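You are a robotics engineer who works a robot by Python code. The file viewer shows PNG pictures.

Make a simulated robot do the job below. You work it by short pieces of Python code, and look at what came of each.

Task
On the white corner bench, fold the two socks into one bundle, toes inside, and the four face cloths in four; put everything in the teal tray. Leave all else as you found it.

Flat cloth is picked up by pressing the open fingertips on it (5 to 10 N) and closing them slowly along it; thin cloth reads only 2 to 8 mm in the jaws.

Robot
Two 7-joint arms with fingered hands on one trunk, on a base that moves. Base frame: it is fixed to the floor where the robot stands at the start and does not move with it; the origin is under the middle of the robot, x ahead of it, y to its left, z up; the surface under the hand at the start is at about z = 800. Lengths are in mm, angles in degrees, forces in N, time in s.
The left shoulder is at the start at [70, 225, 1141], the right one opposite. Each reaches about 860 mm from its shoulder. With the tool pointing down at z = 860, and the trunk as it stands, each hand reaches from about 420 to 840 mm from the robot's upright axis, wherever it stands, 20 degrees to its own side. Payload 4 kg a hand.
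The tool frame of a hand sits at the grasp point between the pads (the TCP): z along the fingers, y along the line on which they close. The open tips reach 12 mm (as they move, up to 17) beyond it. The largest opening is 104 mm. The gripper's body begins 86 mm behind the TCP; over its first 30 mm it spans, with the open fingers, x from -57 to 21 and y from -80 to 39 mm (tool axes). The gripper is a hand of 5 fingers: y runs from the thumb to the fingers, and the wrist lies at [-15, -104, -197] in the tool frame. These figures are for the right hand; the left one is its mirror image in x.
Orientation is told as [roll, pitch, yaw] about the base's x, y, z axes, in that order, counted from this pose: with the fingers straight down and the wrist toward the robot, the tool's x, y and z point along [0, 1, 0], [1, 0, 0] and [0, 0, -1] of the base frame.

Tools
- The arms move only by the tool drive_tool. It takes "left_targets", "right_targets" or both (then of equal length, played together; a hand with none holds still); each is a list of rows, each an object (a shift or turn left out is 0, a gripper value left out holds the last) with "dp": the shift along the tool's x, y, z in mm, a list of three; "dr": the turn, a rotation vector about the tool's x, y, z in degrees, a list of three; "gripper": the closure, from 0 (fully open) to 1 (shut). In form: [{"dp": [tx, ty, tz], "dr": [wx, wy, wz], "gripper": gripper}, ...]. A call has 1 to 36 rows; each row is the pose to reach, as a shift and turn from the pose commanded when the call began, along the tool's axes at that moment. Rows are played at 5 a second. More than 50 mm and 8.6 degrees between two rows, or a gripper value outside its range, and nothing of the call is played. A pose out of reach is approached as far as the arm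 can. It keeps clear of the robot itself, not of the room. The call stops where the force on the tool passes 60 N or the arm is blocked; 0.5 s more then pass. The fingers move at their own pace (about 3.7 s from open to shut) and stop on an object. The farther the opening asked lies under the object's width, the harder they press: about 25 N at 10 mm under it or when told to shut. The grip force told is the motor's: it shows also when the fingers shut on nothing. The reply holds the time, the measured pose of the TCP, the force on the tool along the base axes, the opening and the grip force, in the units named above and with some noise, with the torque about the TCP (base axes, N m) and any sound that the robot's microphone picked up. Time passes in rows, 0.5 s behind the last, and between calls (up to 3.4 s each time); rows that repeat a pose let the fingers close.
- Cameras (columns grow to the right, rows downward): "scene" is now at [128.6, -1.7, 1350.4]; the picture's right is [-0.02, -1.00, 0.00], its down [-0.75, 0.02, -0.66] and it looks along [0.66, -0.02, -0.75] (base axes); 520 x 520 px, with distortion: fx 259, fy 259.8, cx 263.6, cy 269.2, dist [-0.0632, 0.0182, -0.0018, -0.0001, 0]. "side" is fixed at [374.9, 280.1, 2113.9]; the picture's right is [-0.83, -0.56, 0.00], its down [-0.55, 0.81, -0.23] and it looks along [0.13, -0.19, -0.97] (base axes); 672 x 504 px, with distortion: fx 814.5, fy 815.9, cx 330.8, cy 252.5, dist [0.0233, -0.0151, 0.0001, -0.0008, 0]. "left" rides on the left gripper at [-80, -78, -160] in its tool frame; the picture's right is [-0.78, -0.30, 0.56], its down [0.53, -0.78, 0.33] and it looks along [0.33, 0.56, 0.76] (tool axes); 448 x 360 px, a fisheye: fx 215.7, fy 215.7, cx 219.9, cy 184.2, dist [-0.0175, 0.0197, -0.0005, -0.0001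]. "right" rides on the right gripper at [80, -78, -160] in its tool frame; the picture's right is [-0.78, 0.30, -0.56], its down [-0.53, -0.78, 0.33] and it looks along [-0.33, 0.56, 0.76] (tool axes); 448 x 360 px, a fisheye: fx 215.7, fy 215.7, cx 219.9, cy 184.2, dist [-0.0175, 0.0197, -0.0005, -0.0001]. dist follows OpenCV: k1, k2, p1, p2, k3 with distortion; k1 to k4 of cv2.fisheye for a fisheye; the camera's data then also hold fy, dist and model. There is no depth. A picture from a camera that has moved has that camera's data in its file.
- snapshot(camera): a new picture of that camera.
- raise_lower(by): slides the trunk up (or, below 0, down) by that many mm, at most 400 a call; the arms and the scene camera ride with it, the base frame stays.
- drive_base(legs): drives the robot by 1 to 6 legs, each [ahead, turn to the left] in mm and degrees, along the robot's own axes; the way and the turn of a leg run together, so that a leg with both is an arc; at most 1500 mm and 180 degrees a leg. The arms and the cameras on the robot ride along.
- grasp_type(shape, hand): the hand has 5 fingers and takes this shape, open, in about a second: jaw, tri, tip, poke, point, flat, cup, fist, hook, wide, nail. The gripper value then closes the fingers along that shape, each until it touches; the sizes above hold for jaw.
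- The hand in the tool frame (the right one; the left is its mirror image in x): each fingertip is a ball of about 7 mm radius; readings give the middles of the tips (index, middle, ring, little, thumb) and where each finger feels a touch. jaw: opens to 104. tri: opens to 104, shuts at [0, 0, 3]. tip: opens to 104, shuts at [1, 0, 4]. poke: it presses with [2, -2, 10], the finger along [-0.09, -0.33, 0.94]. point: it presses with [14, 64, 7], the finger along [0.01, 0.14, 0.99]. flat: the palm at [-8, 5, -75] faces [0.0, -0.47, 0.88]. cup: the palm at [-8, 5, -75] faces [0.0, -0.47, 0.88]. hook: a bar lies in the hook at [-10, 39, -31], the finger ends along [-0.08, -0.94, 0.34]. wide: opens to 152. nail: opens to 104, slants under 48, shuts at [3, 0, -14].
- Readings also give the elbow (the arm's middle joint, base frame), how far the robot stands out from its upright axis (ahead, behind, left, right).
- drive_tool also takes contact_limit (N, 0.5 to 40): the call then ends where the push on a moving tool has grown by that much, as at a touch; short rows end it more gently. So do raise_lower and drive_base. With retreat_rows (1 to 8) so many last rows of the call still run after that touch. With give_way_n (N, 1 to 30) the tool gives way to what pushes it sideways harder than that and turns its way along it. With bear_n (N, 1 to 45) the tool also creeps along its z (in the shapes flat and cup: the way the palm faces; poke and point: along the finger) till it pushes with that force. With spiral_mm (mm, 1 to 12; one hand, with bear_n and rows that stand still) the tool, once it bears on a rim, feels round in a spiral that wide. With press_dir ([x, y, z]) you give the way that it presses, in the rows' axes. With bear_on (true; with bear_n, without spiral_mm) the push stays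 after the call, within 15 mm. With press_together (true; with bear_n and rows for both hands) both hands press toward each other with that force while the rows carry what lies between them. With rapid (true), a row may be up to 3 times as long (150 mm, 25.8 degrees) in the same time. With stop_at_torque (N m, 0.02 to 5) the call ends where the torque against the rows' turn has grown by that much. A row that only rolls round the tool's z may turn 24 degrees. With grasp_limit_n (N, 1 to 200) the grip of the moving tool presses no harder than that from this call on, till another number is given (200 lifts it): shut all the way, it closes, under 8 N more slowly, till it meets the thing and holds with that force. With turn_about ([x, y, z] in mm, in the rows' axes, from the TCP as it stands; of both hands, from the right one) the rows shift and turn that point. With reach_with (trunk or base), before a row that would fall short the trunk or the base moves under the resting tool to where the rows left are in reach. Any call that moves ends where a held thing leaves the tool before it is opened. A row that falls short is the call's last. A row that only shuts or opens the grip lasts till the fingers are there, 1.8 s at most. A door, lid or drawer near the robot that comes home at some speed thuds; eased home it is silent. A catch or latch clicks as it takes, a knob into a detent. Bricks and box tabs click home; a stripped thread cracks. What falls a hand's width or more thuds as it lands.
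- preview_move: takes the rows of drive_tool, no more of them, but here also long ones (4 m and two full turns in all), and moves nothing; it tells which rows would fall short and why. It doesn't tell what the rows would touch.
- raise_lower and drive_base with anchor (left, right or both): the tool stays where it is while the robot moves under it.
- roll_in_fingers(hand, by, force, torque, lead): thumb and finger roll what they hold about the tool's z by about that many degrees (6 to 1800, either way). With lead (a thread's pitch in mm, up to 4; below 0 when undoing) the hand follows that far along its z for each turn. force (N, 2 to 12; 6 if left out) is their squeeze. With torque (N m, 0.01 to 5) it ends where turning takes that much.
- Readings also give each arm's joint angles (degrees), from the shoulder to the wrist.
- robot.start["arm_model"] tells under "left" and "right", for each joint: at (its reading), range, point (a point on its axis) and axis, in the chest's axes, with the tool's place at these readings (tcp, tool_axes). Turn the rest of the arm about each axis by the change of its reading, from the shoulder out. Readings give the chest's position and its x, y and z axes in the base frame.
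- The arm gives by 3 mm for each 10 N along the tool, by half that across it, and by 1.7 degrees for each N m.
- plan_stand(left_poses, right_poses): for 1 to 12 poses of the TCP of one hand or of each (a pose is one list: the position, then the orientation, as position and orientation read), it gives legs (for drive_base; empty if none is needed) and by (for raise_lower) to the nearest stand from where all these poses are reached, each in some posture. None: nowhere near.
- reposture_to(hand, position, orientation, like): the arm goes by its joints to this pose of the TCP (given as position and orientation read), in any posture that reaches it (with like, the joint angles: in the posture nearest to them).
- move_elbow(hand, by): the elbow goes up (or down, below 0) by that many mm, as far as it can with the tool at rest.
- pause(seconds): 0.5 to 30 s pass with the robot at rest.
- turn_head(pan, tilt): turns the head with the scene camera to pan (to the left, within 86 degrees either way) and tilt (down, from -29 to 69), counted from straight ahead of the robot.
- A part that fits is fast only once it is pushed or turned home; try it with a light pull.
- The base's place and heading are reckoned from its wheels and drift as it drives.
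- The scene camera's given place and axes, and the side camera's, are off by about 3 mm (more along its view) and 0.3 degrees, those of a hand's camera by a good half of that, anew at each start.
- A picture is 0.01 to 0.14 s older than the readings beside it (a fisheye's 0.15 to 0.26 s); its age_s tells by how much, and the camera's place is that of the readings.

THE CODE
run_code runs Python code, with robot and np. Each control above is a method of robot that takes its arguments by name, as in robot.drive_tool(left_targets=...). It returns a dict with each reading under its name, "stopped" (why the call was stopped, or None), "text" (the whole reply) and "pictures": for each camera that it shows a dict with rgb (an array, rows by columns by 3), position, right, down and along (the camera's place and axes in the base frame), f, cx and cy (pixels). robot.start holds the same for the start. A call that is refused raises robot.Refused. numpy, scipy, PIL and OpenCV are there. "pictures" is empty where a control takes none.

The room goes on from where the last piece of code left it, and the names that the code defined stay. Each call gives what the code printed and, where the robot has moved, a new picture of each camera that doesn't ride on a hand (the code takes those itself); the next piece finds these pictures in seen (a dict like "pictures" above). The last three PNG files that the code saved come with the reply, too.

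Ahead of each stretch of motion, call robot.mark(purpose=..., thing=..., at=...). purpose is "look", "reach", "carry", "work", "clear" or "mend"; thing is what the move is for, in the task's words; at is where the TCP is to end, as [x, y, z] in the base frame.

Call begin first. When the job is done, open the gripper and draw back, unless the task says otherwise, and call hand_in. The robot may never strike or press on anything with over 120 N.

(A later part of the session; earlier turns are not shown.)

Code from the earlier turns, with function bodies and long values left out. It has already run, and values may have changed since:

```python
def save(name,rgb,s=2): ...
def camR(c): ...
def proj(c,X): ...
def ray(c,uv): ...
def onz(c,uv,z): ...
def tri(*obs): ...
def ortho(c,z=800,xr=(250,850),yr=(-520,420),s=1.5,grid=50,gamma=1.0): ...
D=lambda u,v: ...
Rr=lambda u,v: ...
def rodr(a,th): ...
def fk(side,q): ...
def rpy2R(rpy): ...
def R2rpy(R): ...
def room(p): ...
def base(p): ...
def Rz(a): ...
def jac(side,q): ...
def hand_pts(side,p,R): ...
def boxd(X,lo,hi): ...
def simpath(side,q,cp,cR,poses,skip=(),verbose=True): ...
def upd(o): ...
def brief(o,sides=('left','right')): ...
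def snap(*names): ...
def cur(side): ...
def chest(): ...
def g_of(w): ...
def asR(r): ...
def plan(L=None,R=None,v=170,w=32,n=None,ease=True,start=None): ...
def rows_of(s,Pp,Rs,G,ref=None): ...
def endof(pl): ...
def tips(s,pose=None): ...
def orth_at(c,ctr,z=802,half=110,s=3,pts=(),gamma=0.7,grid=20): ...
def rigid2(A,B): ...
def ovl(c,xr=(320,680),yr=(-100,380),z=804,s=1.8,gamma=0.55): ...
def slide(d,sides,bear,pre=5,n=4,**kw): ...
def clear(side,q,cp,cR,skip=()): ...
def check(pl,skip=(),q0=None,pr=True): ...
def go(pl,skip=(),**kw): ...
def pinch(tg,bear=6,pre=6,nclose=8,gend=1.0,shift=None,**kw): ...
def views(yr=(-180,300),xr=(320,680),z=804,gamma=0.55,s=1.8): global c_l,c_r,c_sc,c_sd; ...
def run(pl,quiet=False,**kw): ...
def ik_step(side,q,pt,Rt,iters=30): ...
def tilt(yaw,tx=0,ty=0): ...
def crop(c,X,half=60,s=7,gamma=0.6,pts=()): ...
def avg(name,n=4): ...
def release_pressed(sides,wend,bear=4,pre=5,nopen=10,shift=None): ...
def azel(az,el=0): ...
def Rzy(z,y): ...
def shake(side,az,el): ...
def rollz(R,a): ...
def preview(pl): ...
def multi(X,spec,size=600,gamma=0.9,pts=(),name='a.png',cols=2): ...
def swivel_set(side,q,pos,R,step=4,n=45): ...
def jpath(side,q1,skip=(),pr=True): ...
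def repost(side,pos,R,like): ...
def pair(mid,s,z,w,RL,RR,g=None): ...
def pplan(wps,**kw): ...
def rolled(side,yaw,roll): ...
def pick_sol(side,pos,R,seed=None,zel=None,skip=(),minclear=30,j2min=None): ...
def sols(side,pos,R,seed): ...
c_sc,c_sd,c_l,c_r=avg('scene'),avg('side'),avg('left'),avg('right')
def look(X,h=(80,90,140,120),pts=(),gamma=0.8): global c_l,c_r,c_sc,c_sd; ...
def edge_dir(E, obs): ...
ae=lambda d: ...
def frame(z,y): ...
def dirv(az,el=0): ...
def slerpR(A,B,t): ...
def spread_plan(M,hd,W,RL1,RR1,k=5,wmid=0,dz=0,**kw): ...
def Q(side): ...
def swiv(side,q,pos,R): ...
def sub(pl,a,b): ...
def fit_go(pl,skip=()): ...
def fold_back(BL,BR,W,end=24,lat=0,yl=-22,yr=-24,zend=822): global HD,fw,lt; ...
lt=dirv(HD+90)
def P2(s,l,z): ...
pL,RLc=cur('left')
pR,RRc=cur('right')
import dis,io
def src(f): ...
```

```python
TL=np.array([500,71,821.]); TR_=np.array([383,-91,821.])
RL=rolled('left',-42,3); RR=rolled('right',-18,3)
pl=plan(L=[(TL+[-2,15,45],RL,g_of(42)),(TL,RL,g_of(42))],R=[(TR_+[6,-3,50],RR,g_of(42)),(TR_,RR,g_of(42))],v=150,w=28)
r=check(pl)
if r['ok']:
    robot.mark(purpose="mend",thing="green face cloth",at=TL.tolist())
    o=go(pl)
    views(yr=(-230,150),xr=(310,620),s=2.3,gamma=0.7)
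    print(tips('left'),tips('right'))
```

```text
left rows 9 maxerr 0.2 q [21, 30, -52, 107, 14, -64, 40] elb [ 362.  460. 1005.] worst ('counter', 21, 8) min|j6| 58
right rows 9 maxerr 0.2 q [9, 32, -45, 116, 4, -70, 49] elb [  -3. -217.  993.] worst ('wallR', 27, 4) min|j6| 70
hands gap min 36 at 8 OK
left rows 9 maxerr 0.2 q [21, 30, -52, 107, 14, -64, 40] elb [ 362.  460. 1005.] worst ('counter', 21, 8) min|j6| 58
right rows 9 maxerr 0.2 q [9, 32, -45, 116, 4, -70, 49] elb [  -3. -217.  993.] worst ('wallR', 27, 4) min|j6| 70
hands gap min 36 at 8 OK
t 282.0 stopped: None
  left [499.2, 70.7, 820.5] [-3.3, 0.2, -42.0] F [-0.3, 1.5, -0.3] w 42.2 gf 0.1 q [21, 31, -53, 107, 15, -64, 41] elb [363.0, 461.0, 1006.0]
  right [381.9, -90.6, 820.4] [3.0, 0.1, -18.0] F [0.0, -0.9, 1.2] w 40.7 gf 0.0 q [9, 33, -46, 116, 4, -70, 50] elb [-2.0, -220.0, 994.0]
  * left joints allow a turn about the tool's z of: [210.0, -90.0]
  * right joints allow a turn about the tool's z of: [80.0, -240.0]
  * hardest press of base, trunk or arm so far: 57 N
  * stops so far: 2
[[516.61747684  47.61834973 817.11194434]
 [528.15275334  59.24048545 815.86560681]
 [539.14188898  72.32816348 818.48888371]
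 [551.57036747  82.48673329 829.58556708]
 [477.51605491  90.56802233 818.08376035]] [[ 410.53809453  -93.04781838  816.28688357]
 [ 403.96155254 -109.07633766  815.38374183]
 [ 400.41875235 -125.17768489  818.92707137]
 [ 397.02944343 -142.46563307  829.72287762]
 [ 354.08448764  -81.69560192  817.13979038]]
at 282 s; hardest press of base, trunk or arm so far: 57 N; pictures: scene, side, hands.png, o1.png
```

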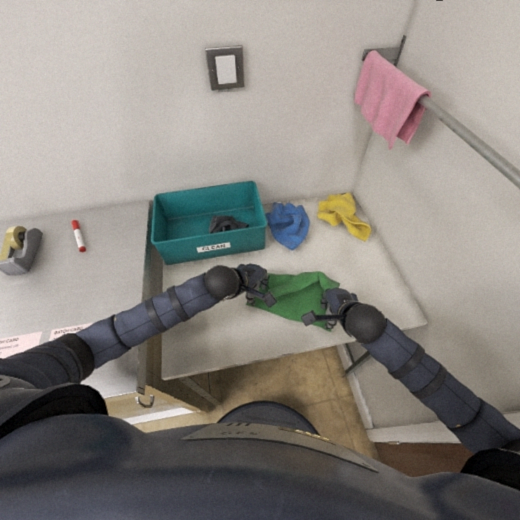

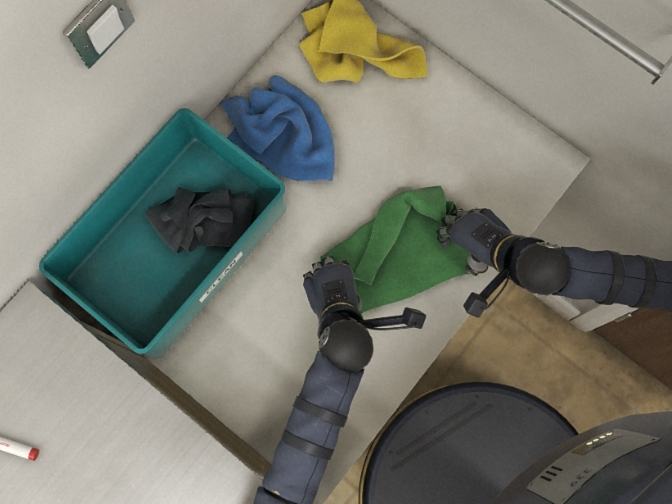

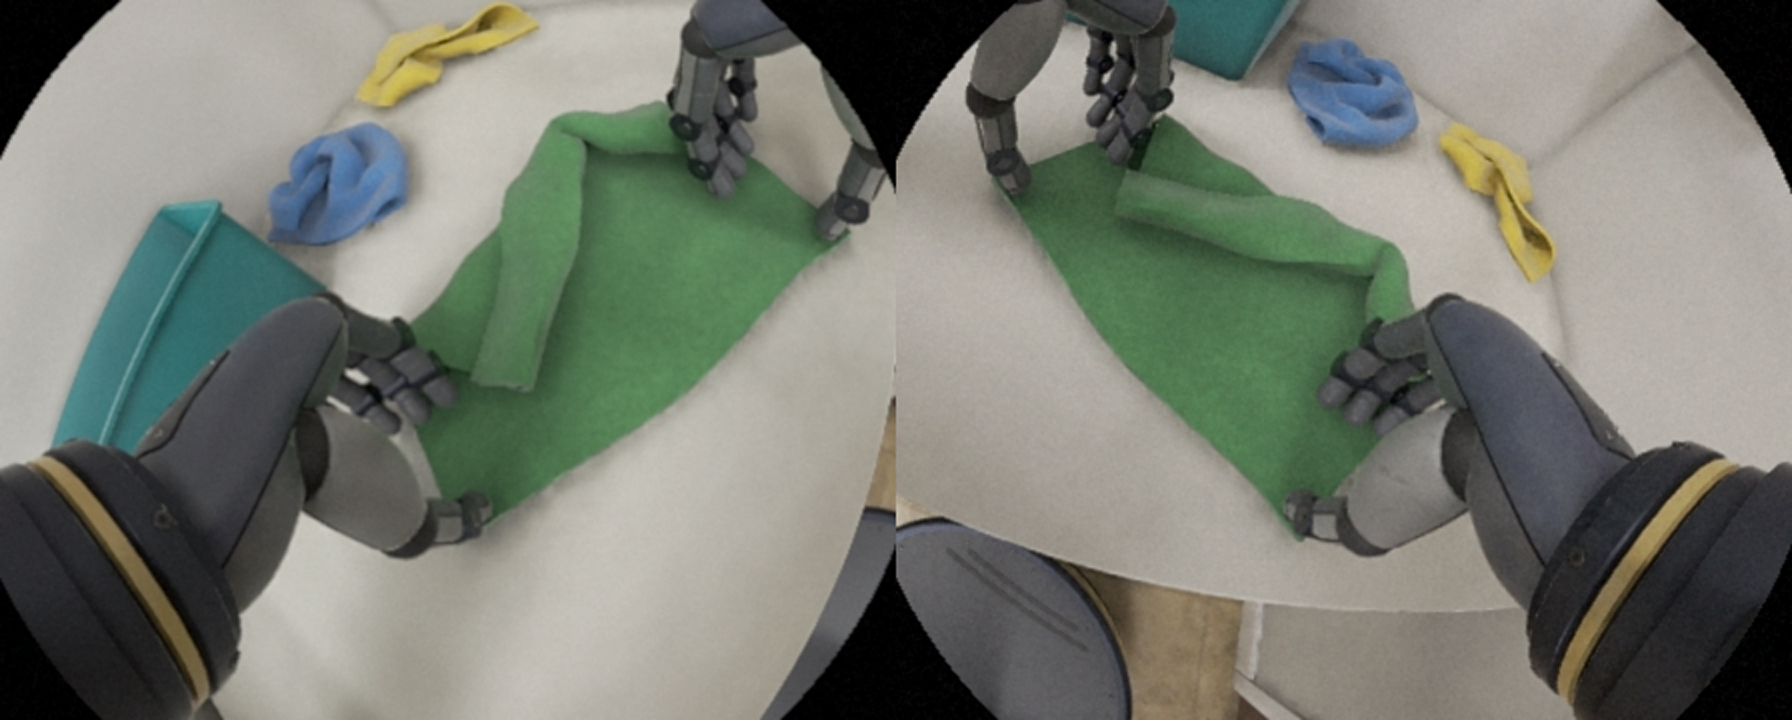

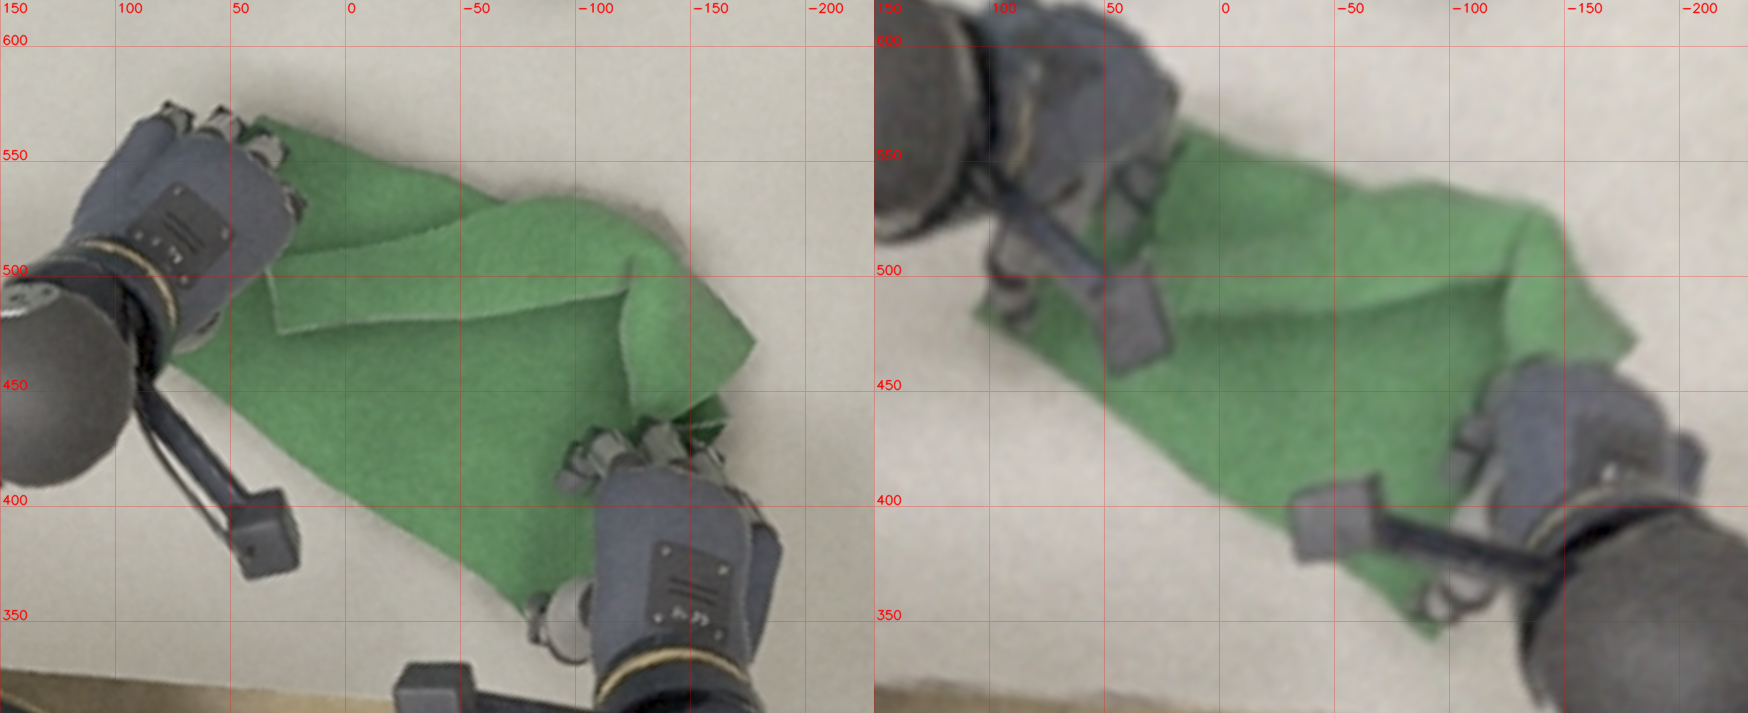

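```python
o=pinch({'left':[503.5,69,818],'right':[386,-93,818]},bear=7,shift={'left':10,'right':10},grasp_limit_n=14)
views(yr=(-230,150),xr=(310,620),s=2.3,gamma=0.7)
```

```text
t 285.9 stopped: None
  left [510.0, 60.9, 813.0] [-3.3, -0.3, -42.0] F [-2.0, 1.5, 6.9] w 12.2 gf 14.4 q [22, 29, -53, 103, 15, -62, 40] elb [366.0, 450.0, 1004.0]
  right [396.4, -95.4, 813.2] [3.0, -0.2, -18.0] F [-2.0, -0.2, 7.1] w 12.6 gf 14.2 q [11, 31, -46, 113, 4, -68, 49] elb [8.0, -217.0, 992.0]
  * left joints allow a turn about the tool's z of: [200.0, -90.0]
  * right joints allow a turn about the tool's z of: [90.0, -230.0]
  * hardest press of base, trunk or arm so far: 57 N
  * stops so far: 2
at 286 s; hardest press of base, trunk or arm so far: 57 N; pictures: scene, side, hands.png, o1.png
```

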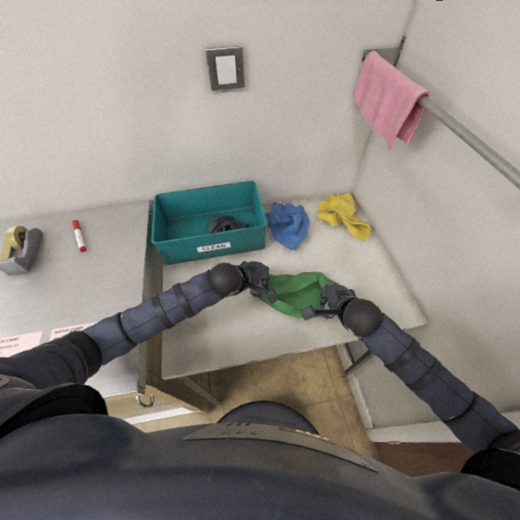

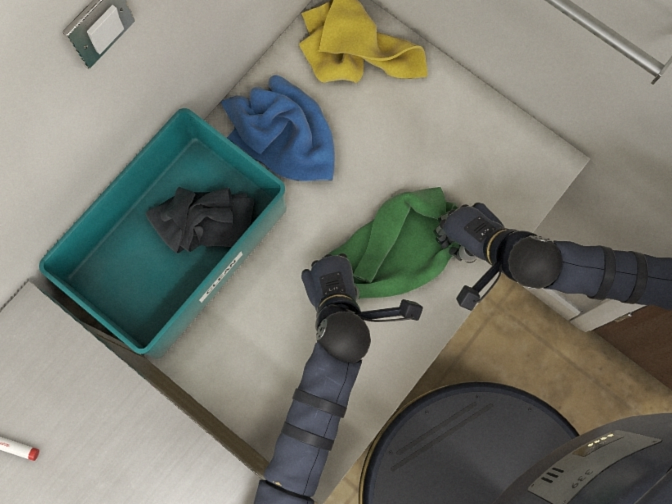

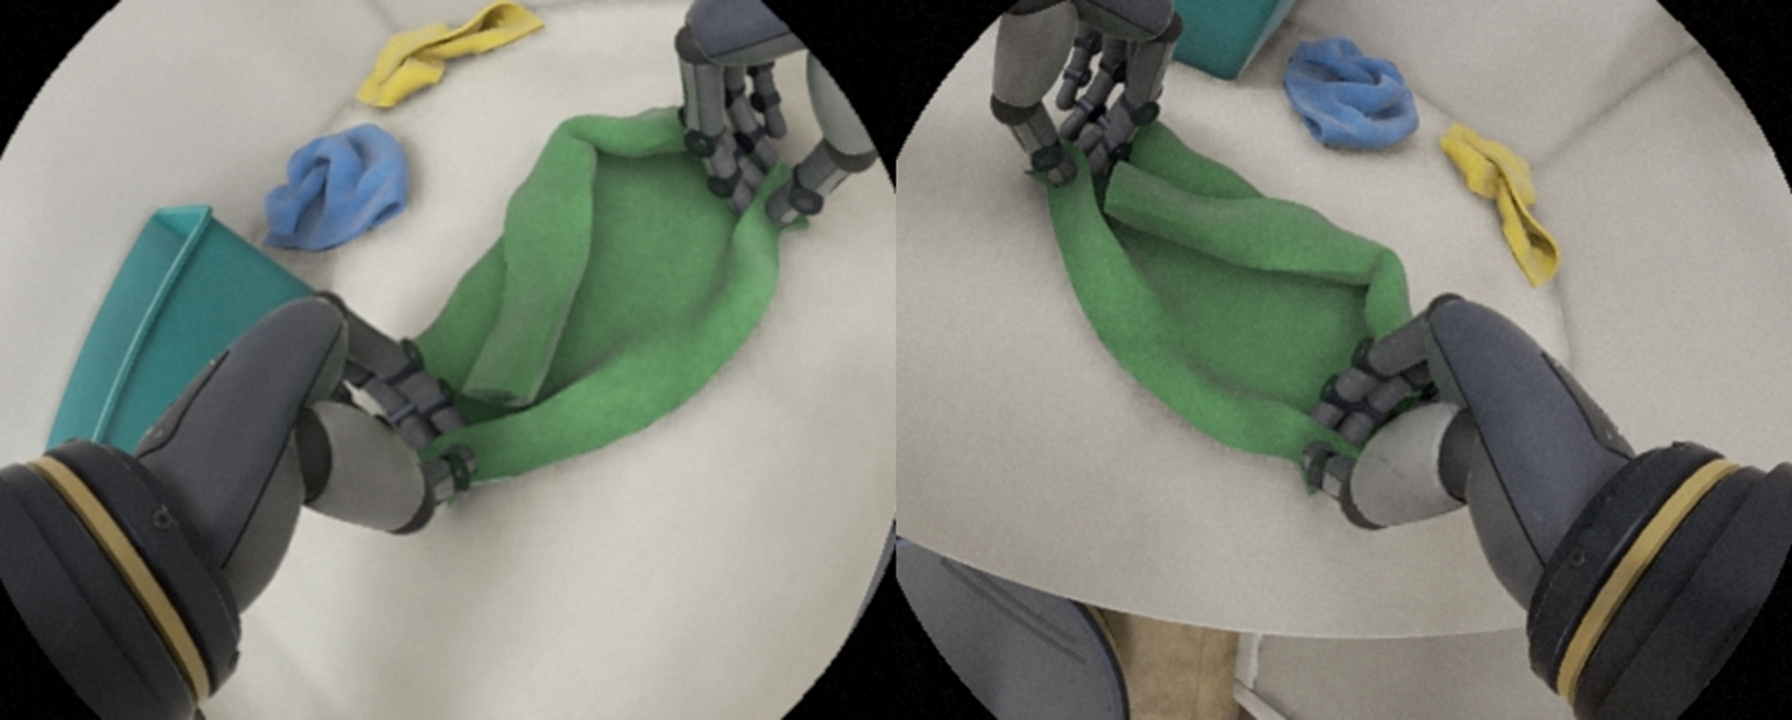

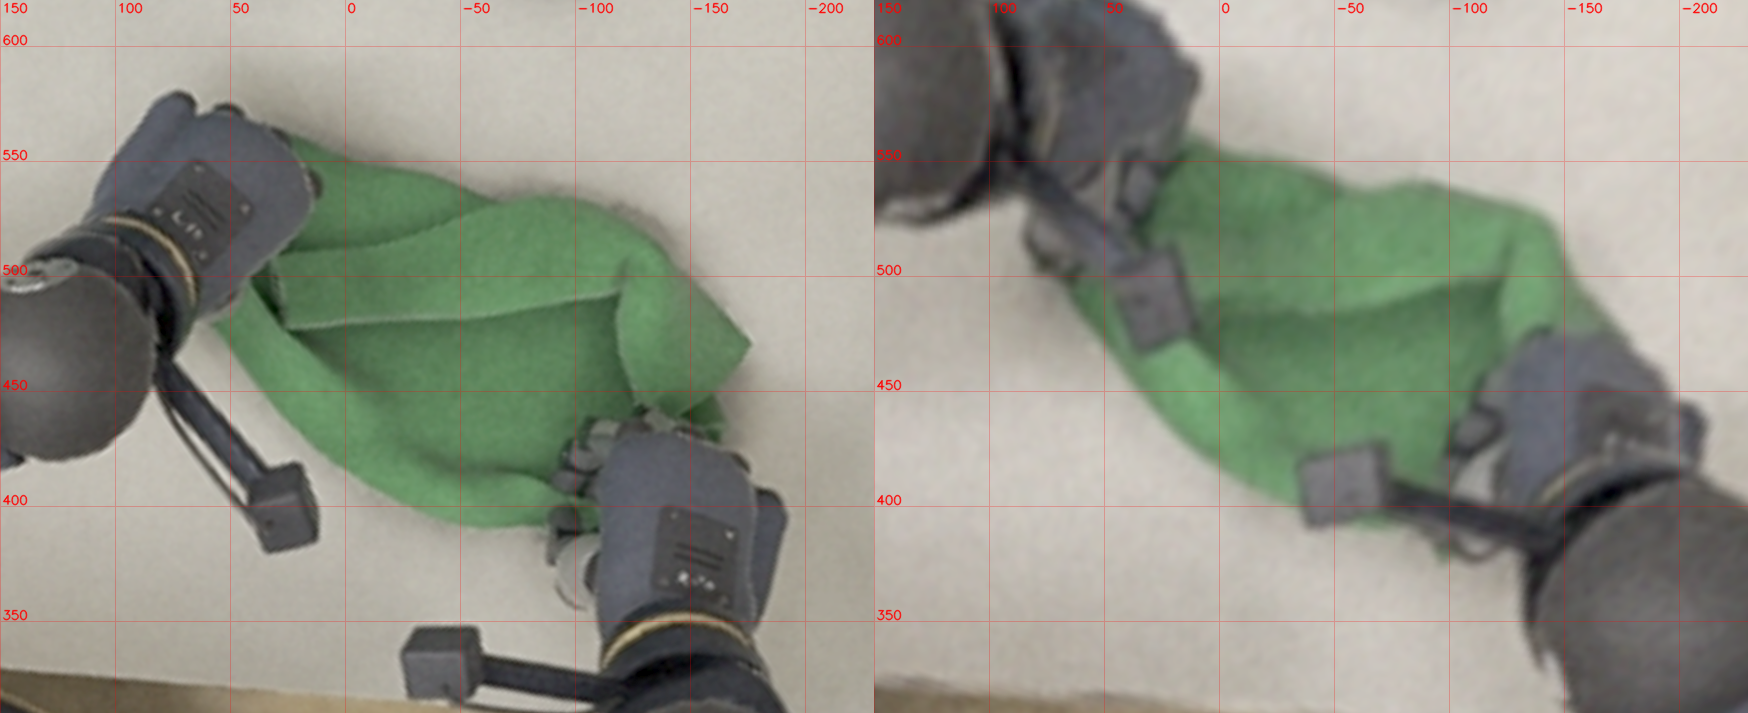

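```python
pL,RLc=cur('left'); pR,RRc=cur('right')
HD=-10; fw=dirv(HD); lt=dirv(HD+90)
M0=np.array([560,100.])
w1=pair((455,-12),0,880,197,rolled('left',-42,10),rolled('right',-24,10),1.0)
d=pL-pR; d[2]=0; d/=np.linalg.norm(d); m=(pL+pR)/2
wa=((m+d*98+[6,4,62],rolled('left',-42,9),1.0),(m-d*98+[6,4,62],rolled('right',-22,9),1.0))
d2=dirv(68); m2=np.array([500,35,970.])
wb=((m2+d2*99,rolled('left',-34,20),1.0),(m2-d2*99,rolled('right',-26,20),1.0))
wc=pair(M0,30,1040,200,rolled('left',-24,28),rolled('right',-24,28),1.0)
pl=pplan([wa,wb,wc],v=150,w=25)
r=check(pl)
if r['ok']:
    robot.mark(purpose="work",thing="green face cloth",at=wc[0][0].round().tolist())
    o=go(pl)
```

```text
left rows 13 maxerr 0.2 q [24, 56, -20, 117, 63, -65, 45] elb [ 388.  576. 1110.] worst ('counter', 23, 0) min|j6| 62
right rows 13 maxerr 0.1 q [39, 7, -37, 103, 22, -84, 56] elb [ 199. -159. 1030.] worst ('wallR', 30, 2) min|j6| 69
hands gap min 35 at 0 OK
left rows 13 maxerr 0.2 q [24, 56, -20, 117, 63, -65, 45] elb [ 388.  576. 1110.] worst ('counter', 23, 0) min|j6| 62
right rows 13 maxerr 0.1 q [39, 7, -37, 103, 22, -84, 56] elb [ 199. -159. 1030.] worst ('wallR', 30, 2) min|j6| 69
hands gap min 35 at 0 OK
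t 289.0 stopped: None
  left [608.6, 192.9, 1036.0] [-27.5, 0.5, -24.0] F [1.2, 0.5, -0.8] w 3.7 gf 14.0 q [24, 56, -20, 116, 62, -65, 45] elb [391.0, 575.0, 1109.0]
  right [573.4, -3.5, 1034.5] [28.0, 0.5, -24.0] F [-1.5, -2.7, -0.5] w 8.9 gf 14.0 q [44, 12, -44, 103, 27, -81, 63] elb [202.0, -193.0, 1049.0]
  * left joints allow a turn about the tool's z of: [200.0, -140.0]
  * right joints allow a turn about the tool's z of: [120.0, -200.0]
  * hardest press of base, trunk or arm so far: 57 N
  * stops so far: 2
at 289 s; hardest press of base, trunk or arm so far: 57 N; pictures: scene, side
```

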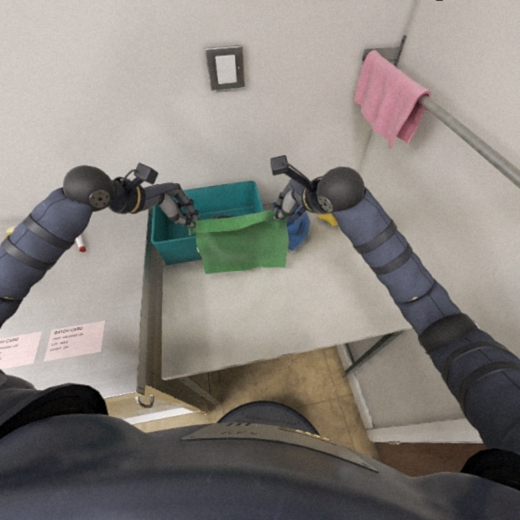

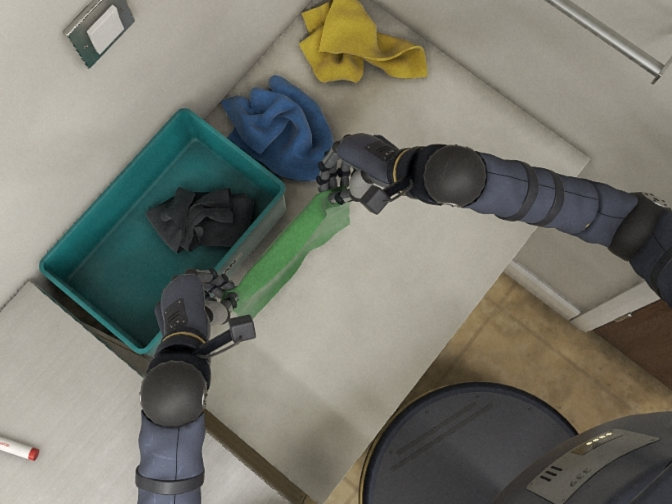

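```python
look([590,95,960],h=(75,120,150,150))
```

```text
at 291 s; hardest press of base, trunk or arm so far: 57 N; pictures: a.png
```

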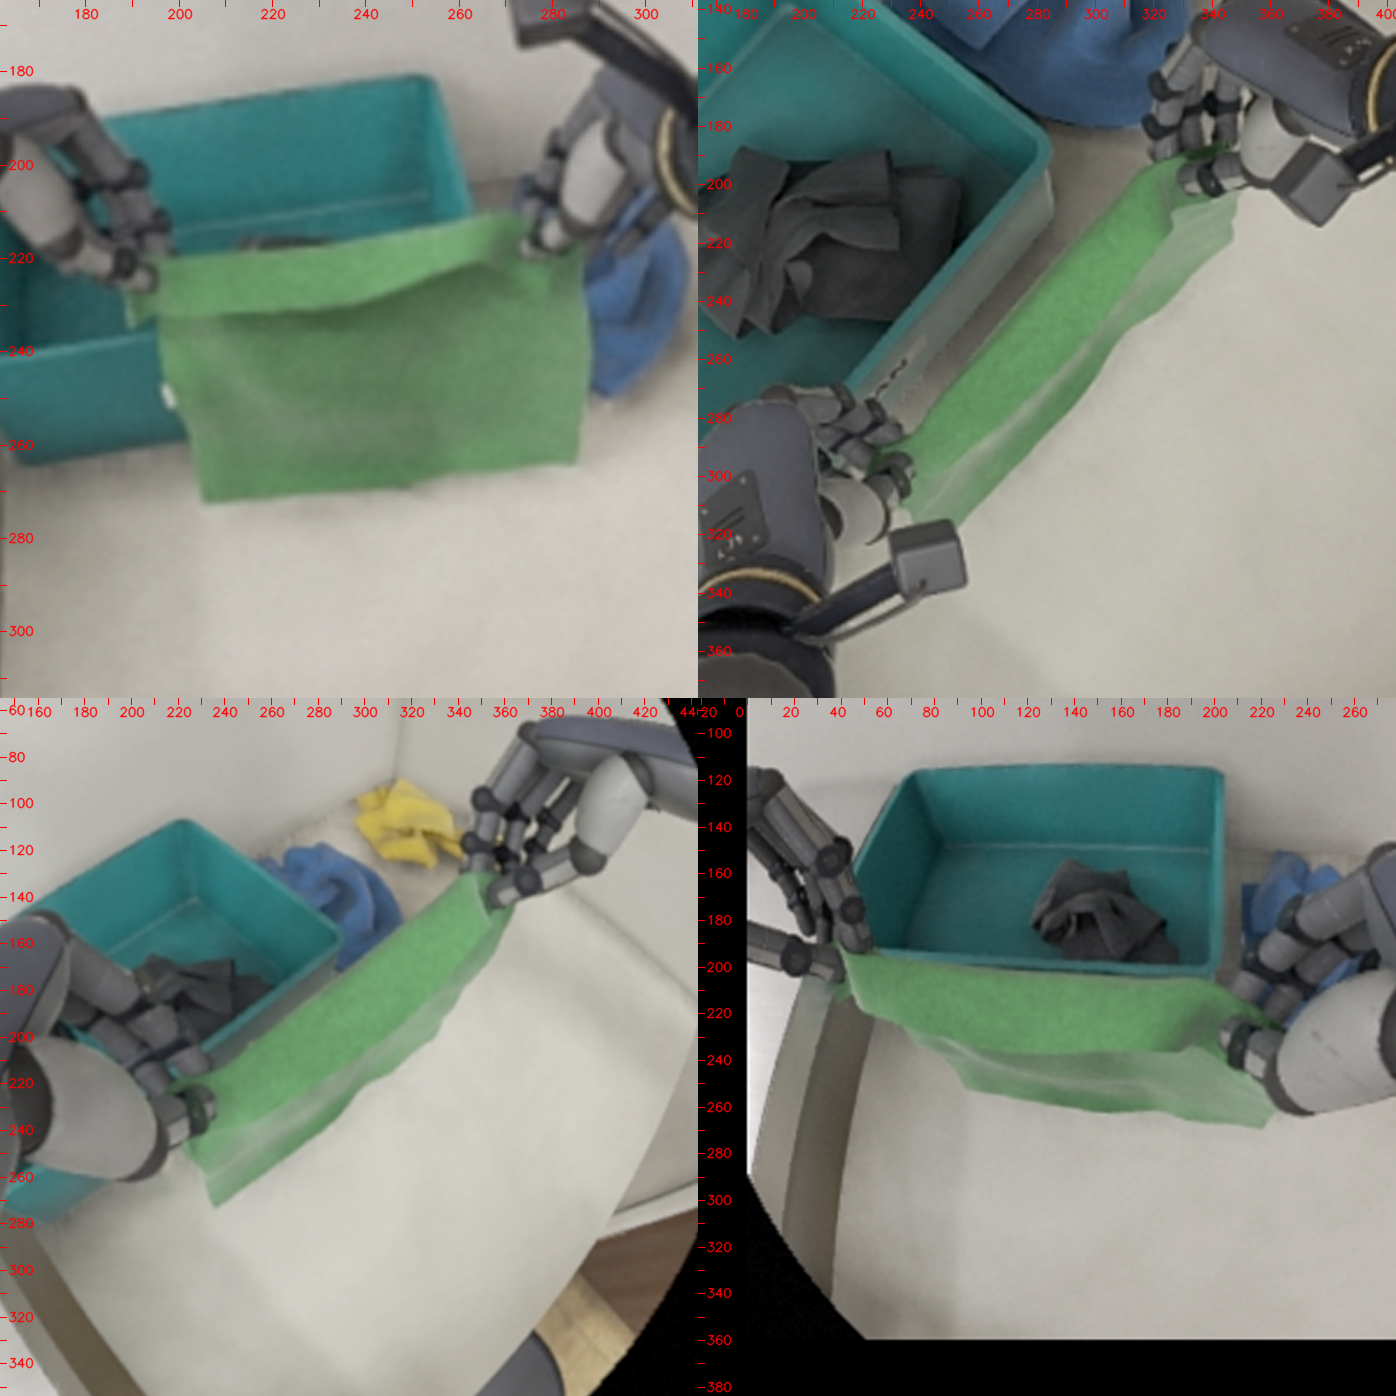

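```python
a=tri((c_sc,(205,272)),(c_l,(236,272))); b=tri((c_sc,(285,264)),(c_sd,(347,219)),(c_r,(220,268)))
pL,_=cur('left'); pR,_=cur('right'); m=(pL+pR)/2
for p,r in (a,b): print(p,r,'fw',((p-m)@fw).round(),'lt',((p-m)@lt).round(),'dz',(p-m)[2].round())
multi(a[0]+[0,0,30],[(c_sc,22),(c_sd,30),(c_l,35)],size=600,gamma=0.7,pts=[a[0]],cols=3,name='a.png')
multi(b[0]+[0,0,30],[(c_sc,22),(c_sd,30),(c_r,35)],size=600,gamma=0.7,pts=[b[0]],cols=3,name='b.png')
```

```text
[602.4 200.5 835.7] [0.4, 0.7] fw -7.0 lt 106.0 dz -200.0
[564.4 -34.3 836.5] [0.7, 0.2, 1.1] fw -4.0 lt -132.0 dz -199.0
at 291 s; hardest press of base, trunk or arm so far: 57 N; pictures: a.png, b.png
```

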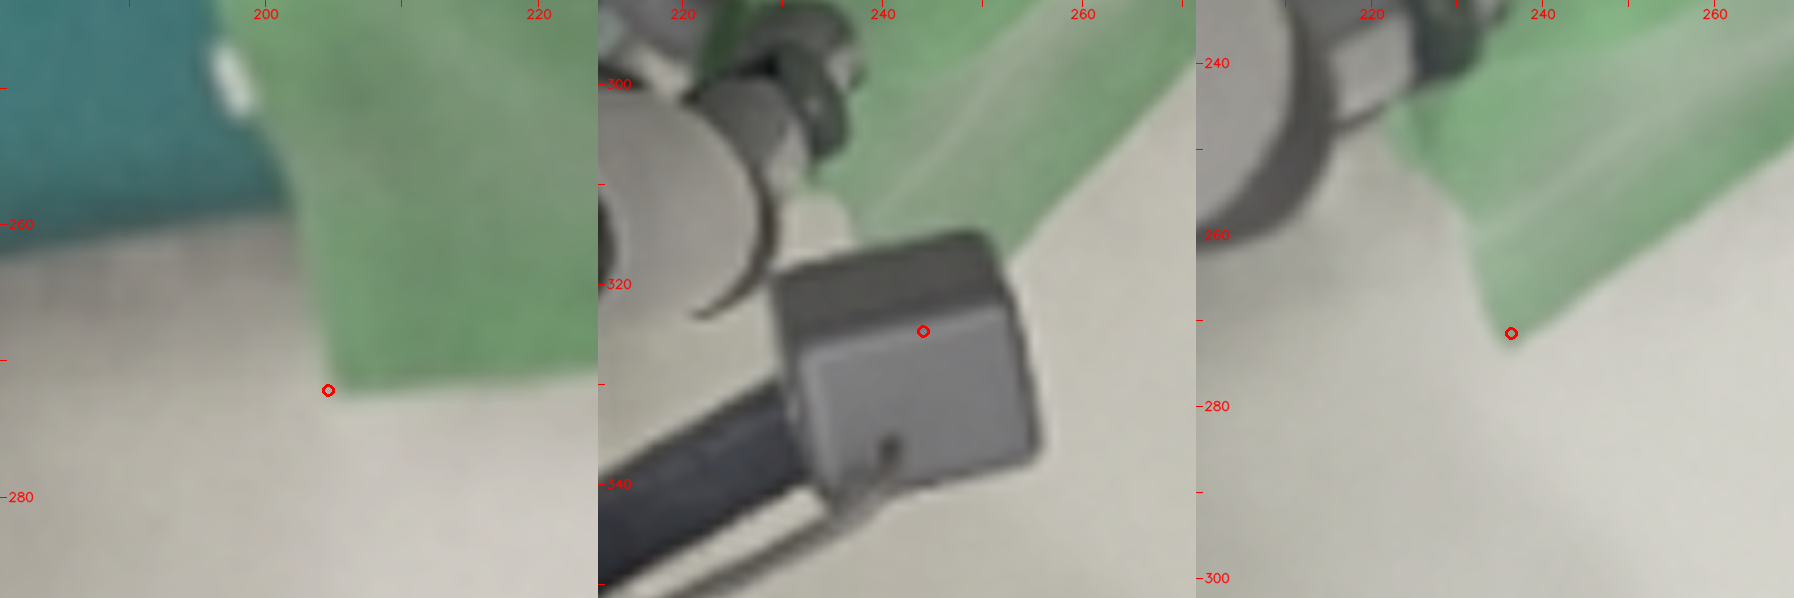

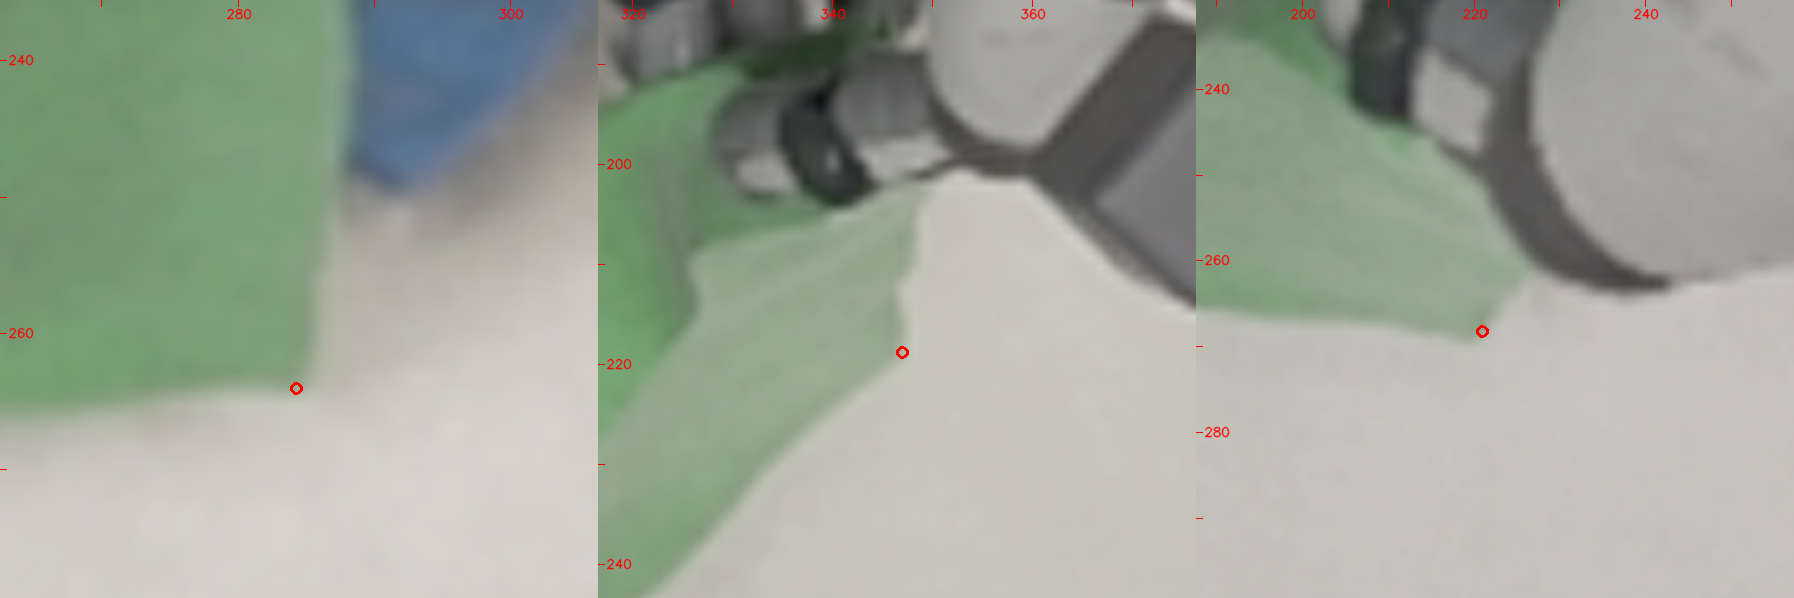

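```python
wps=[pair(M0,s,z,201,rolled('left',yl,r),rolled('right',yr,r),1.0) for s,z,yl,yr,r in
     [(62,1022,-24,-24,27),(40,1004,-24,-24,26),(-5,985,-24,-22,23),(-55,945,-24,-18,18),(-105,893,-25,-12,12),(-143,845,-26,-6,7),(-145,826,-26,-4,5)]]
pl=pplan(wps,v=130,w=25)
r=check(pl)
if r['ok']:
    robot.mark(purpose="work",thing="green face cloth",at=wps[-1][0][0].round().tolist())
    o=go(pl)
    views(yr=(-80,300),xr=(330,660),s=2.2,gamma=0.7)
```

```text
left rows 15 maxerr 0.2 q [-11, 49, -36, 130, 1, -62, 58] elb [ 268.  596. 1047.] worst ('counter', 65, 14) min|j6| 61
right rows 15 maxerr 0.1 q [23, 27, -67, 114, 5, -71, 55] elb [  73. -216.  998.] worst ('wallR', 41, 12) min|j6| 71
hands gap min 45 at 14 OK
left rows 15 maxerr 0.2 q [-11, 49, -36, 130, 1, -62, 58] elb [ 268.  596. 1047.] worst ('counter', 65, 14) min|j6| 61
right rows 15 maxerr 0.1 q [23, 27, -67, 114, 5, -71, 55] elb [  73. -216.  998.] worst ('wallR', 41, 12) min|j6| 71
hands gap min 45 at 14 OK
t 294.3 stopped: None
  left [433.9, 222.7, 825.3] [-5.2, -0.2, -26.0] F [1.3, 0.7, 1.5] w 3.3 gf 14.0 q [-12, 48, -35, 130, 1, -62, 58] elb [262.0, 594.0, 1043.0]
  right [399.7, 25.4, 826.2] [5.0, -0.4, -3.9] F [-0.4, 1.3, 0.4] w 8.9 gf 14.6 q [25, 28, -69, 114, 6, -70, 57] elb [77.0, -223.0, 1003.0]
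  * left joints allow a turn about the tool's z of: [290.0, -90.0]
  * right joints allow a turn about the tool's z of: [70.0, -240.0]
  * hardest press of base, trunk or arm so far: 57 N
  * stops so far: 2
at 294 s; hardest press of base, trunk or arm so far: 57 N; pictures: scene, side, hands.png, o1.png
```

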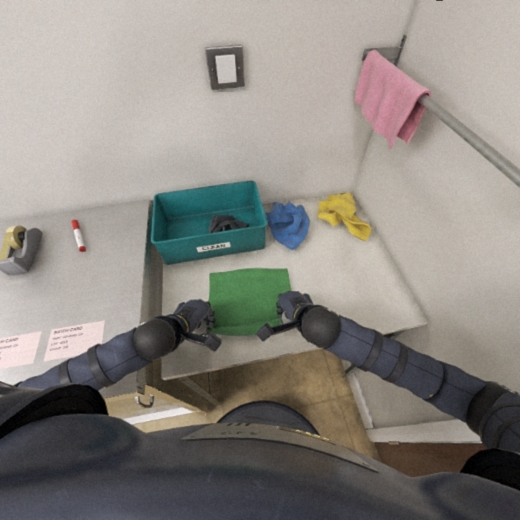

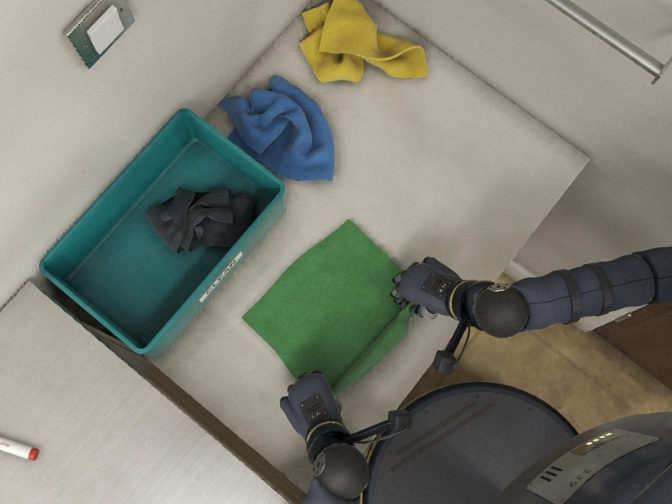

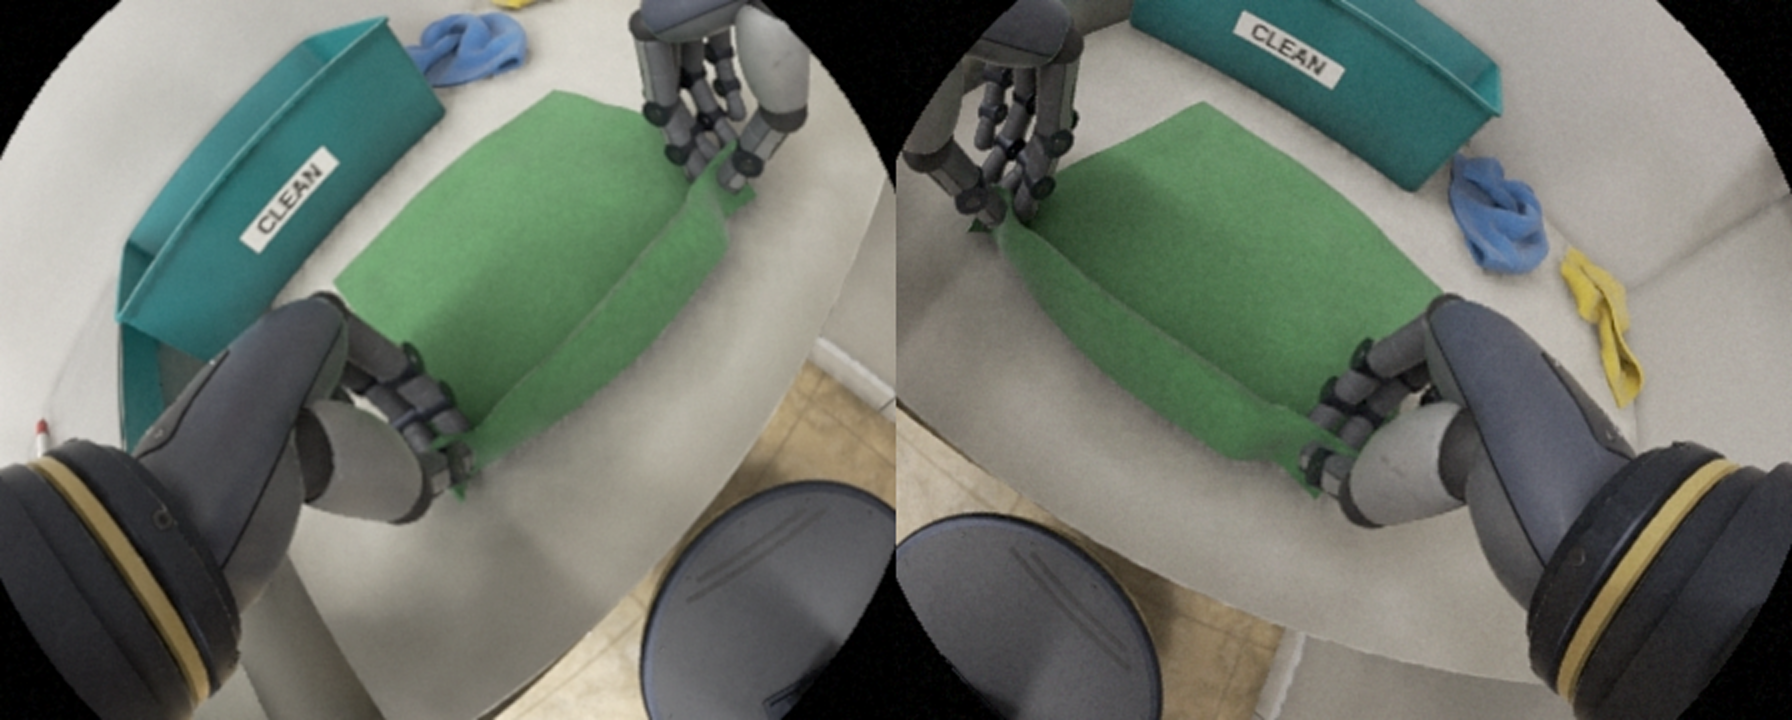

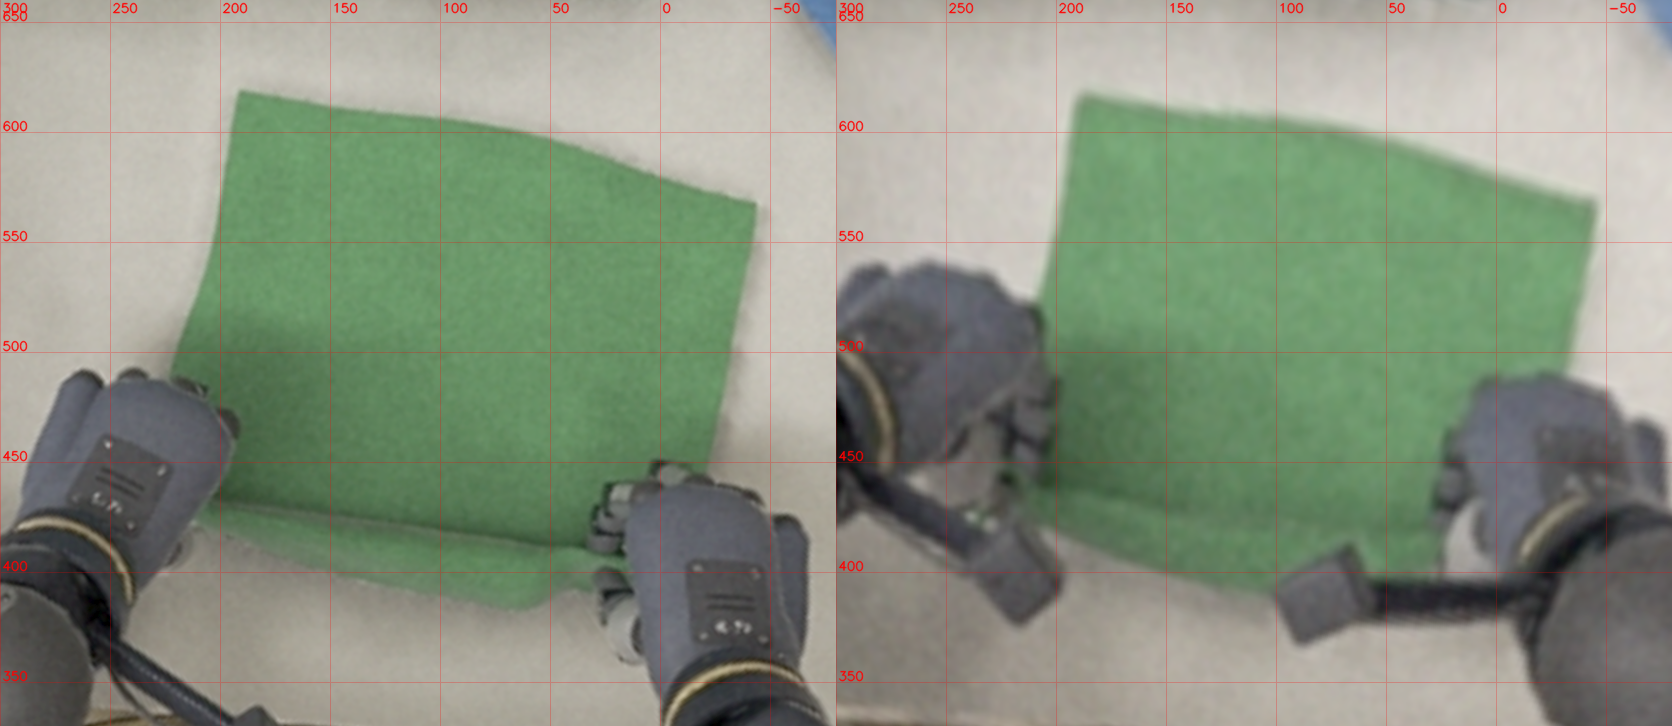

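```python
sh={s:(-cur(s)[1][:,1]*[1,1,0]*19).tolist() for s in ('left','right')}
o=release_pressed(('left','right'),46,bear=4,pre=6,nopen=9,shift=sh)
views(yr=(-80,300),xr=(330,660),s=2.2,gamma=0.7)
```

```text
t 298.0 stopped: None
  left [416.7, 230.0, 813.9] [-5.2, -0.4, -26.0] F [1.3, 0.0, 2.4] w 47.7 gf 10.0 q [-16, 48, -35, 130, -3, -60, 59] elb [247.0, 601.0, 1046.0]
  right [380.7, 27.4, 816.5] [5.0, -0.4, -4.0] F [1.0, 1.0, 1.9] w 45.5 gf 0.0 q [22, 29, -70, 116, 3, -70, 58] elb [60.0, -223.0, 1000.0]
  * left joints allow a turn about the tool's z of: [60.0, -90.0]
  * right joints allow a turn about the tool's z of: [80.0, -240.0]
  * hardest press of base, trunk or arm so far: 57 N
  * stops so far: 2
at 298 s; hardest press of base, trunk or arm so far: 57 N; pictures: scene, side, hands.png, o1.png
```

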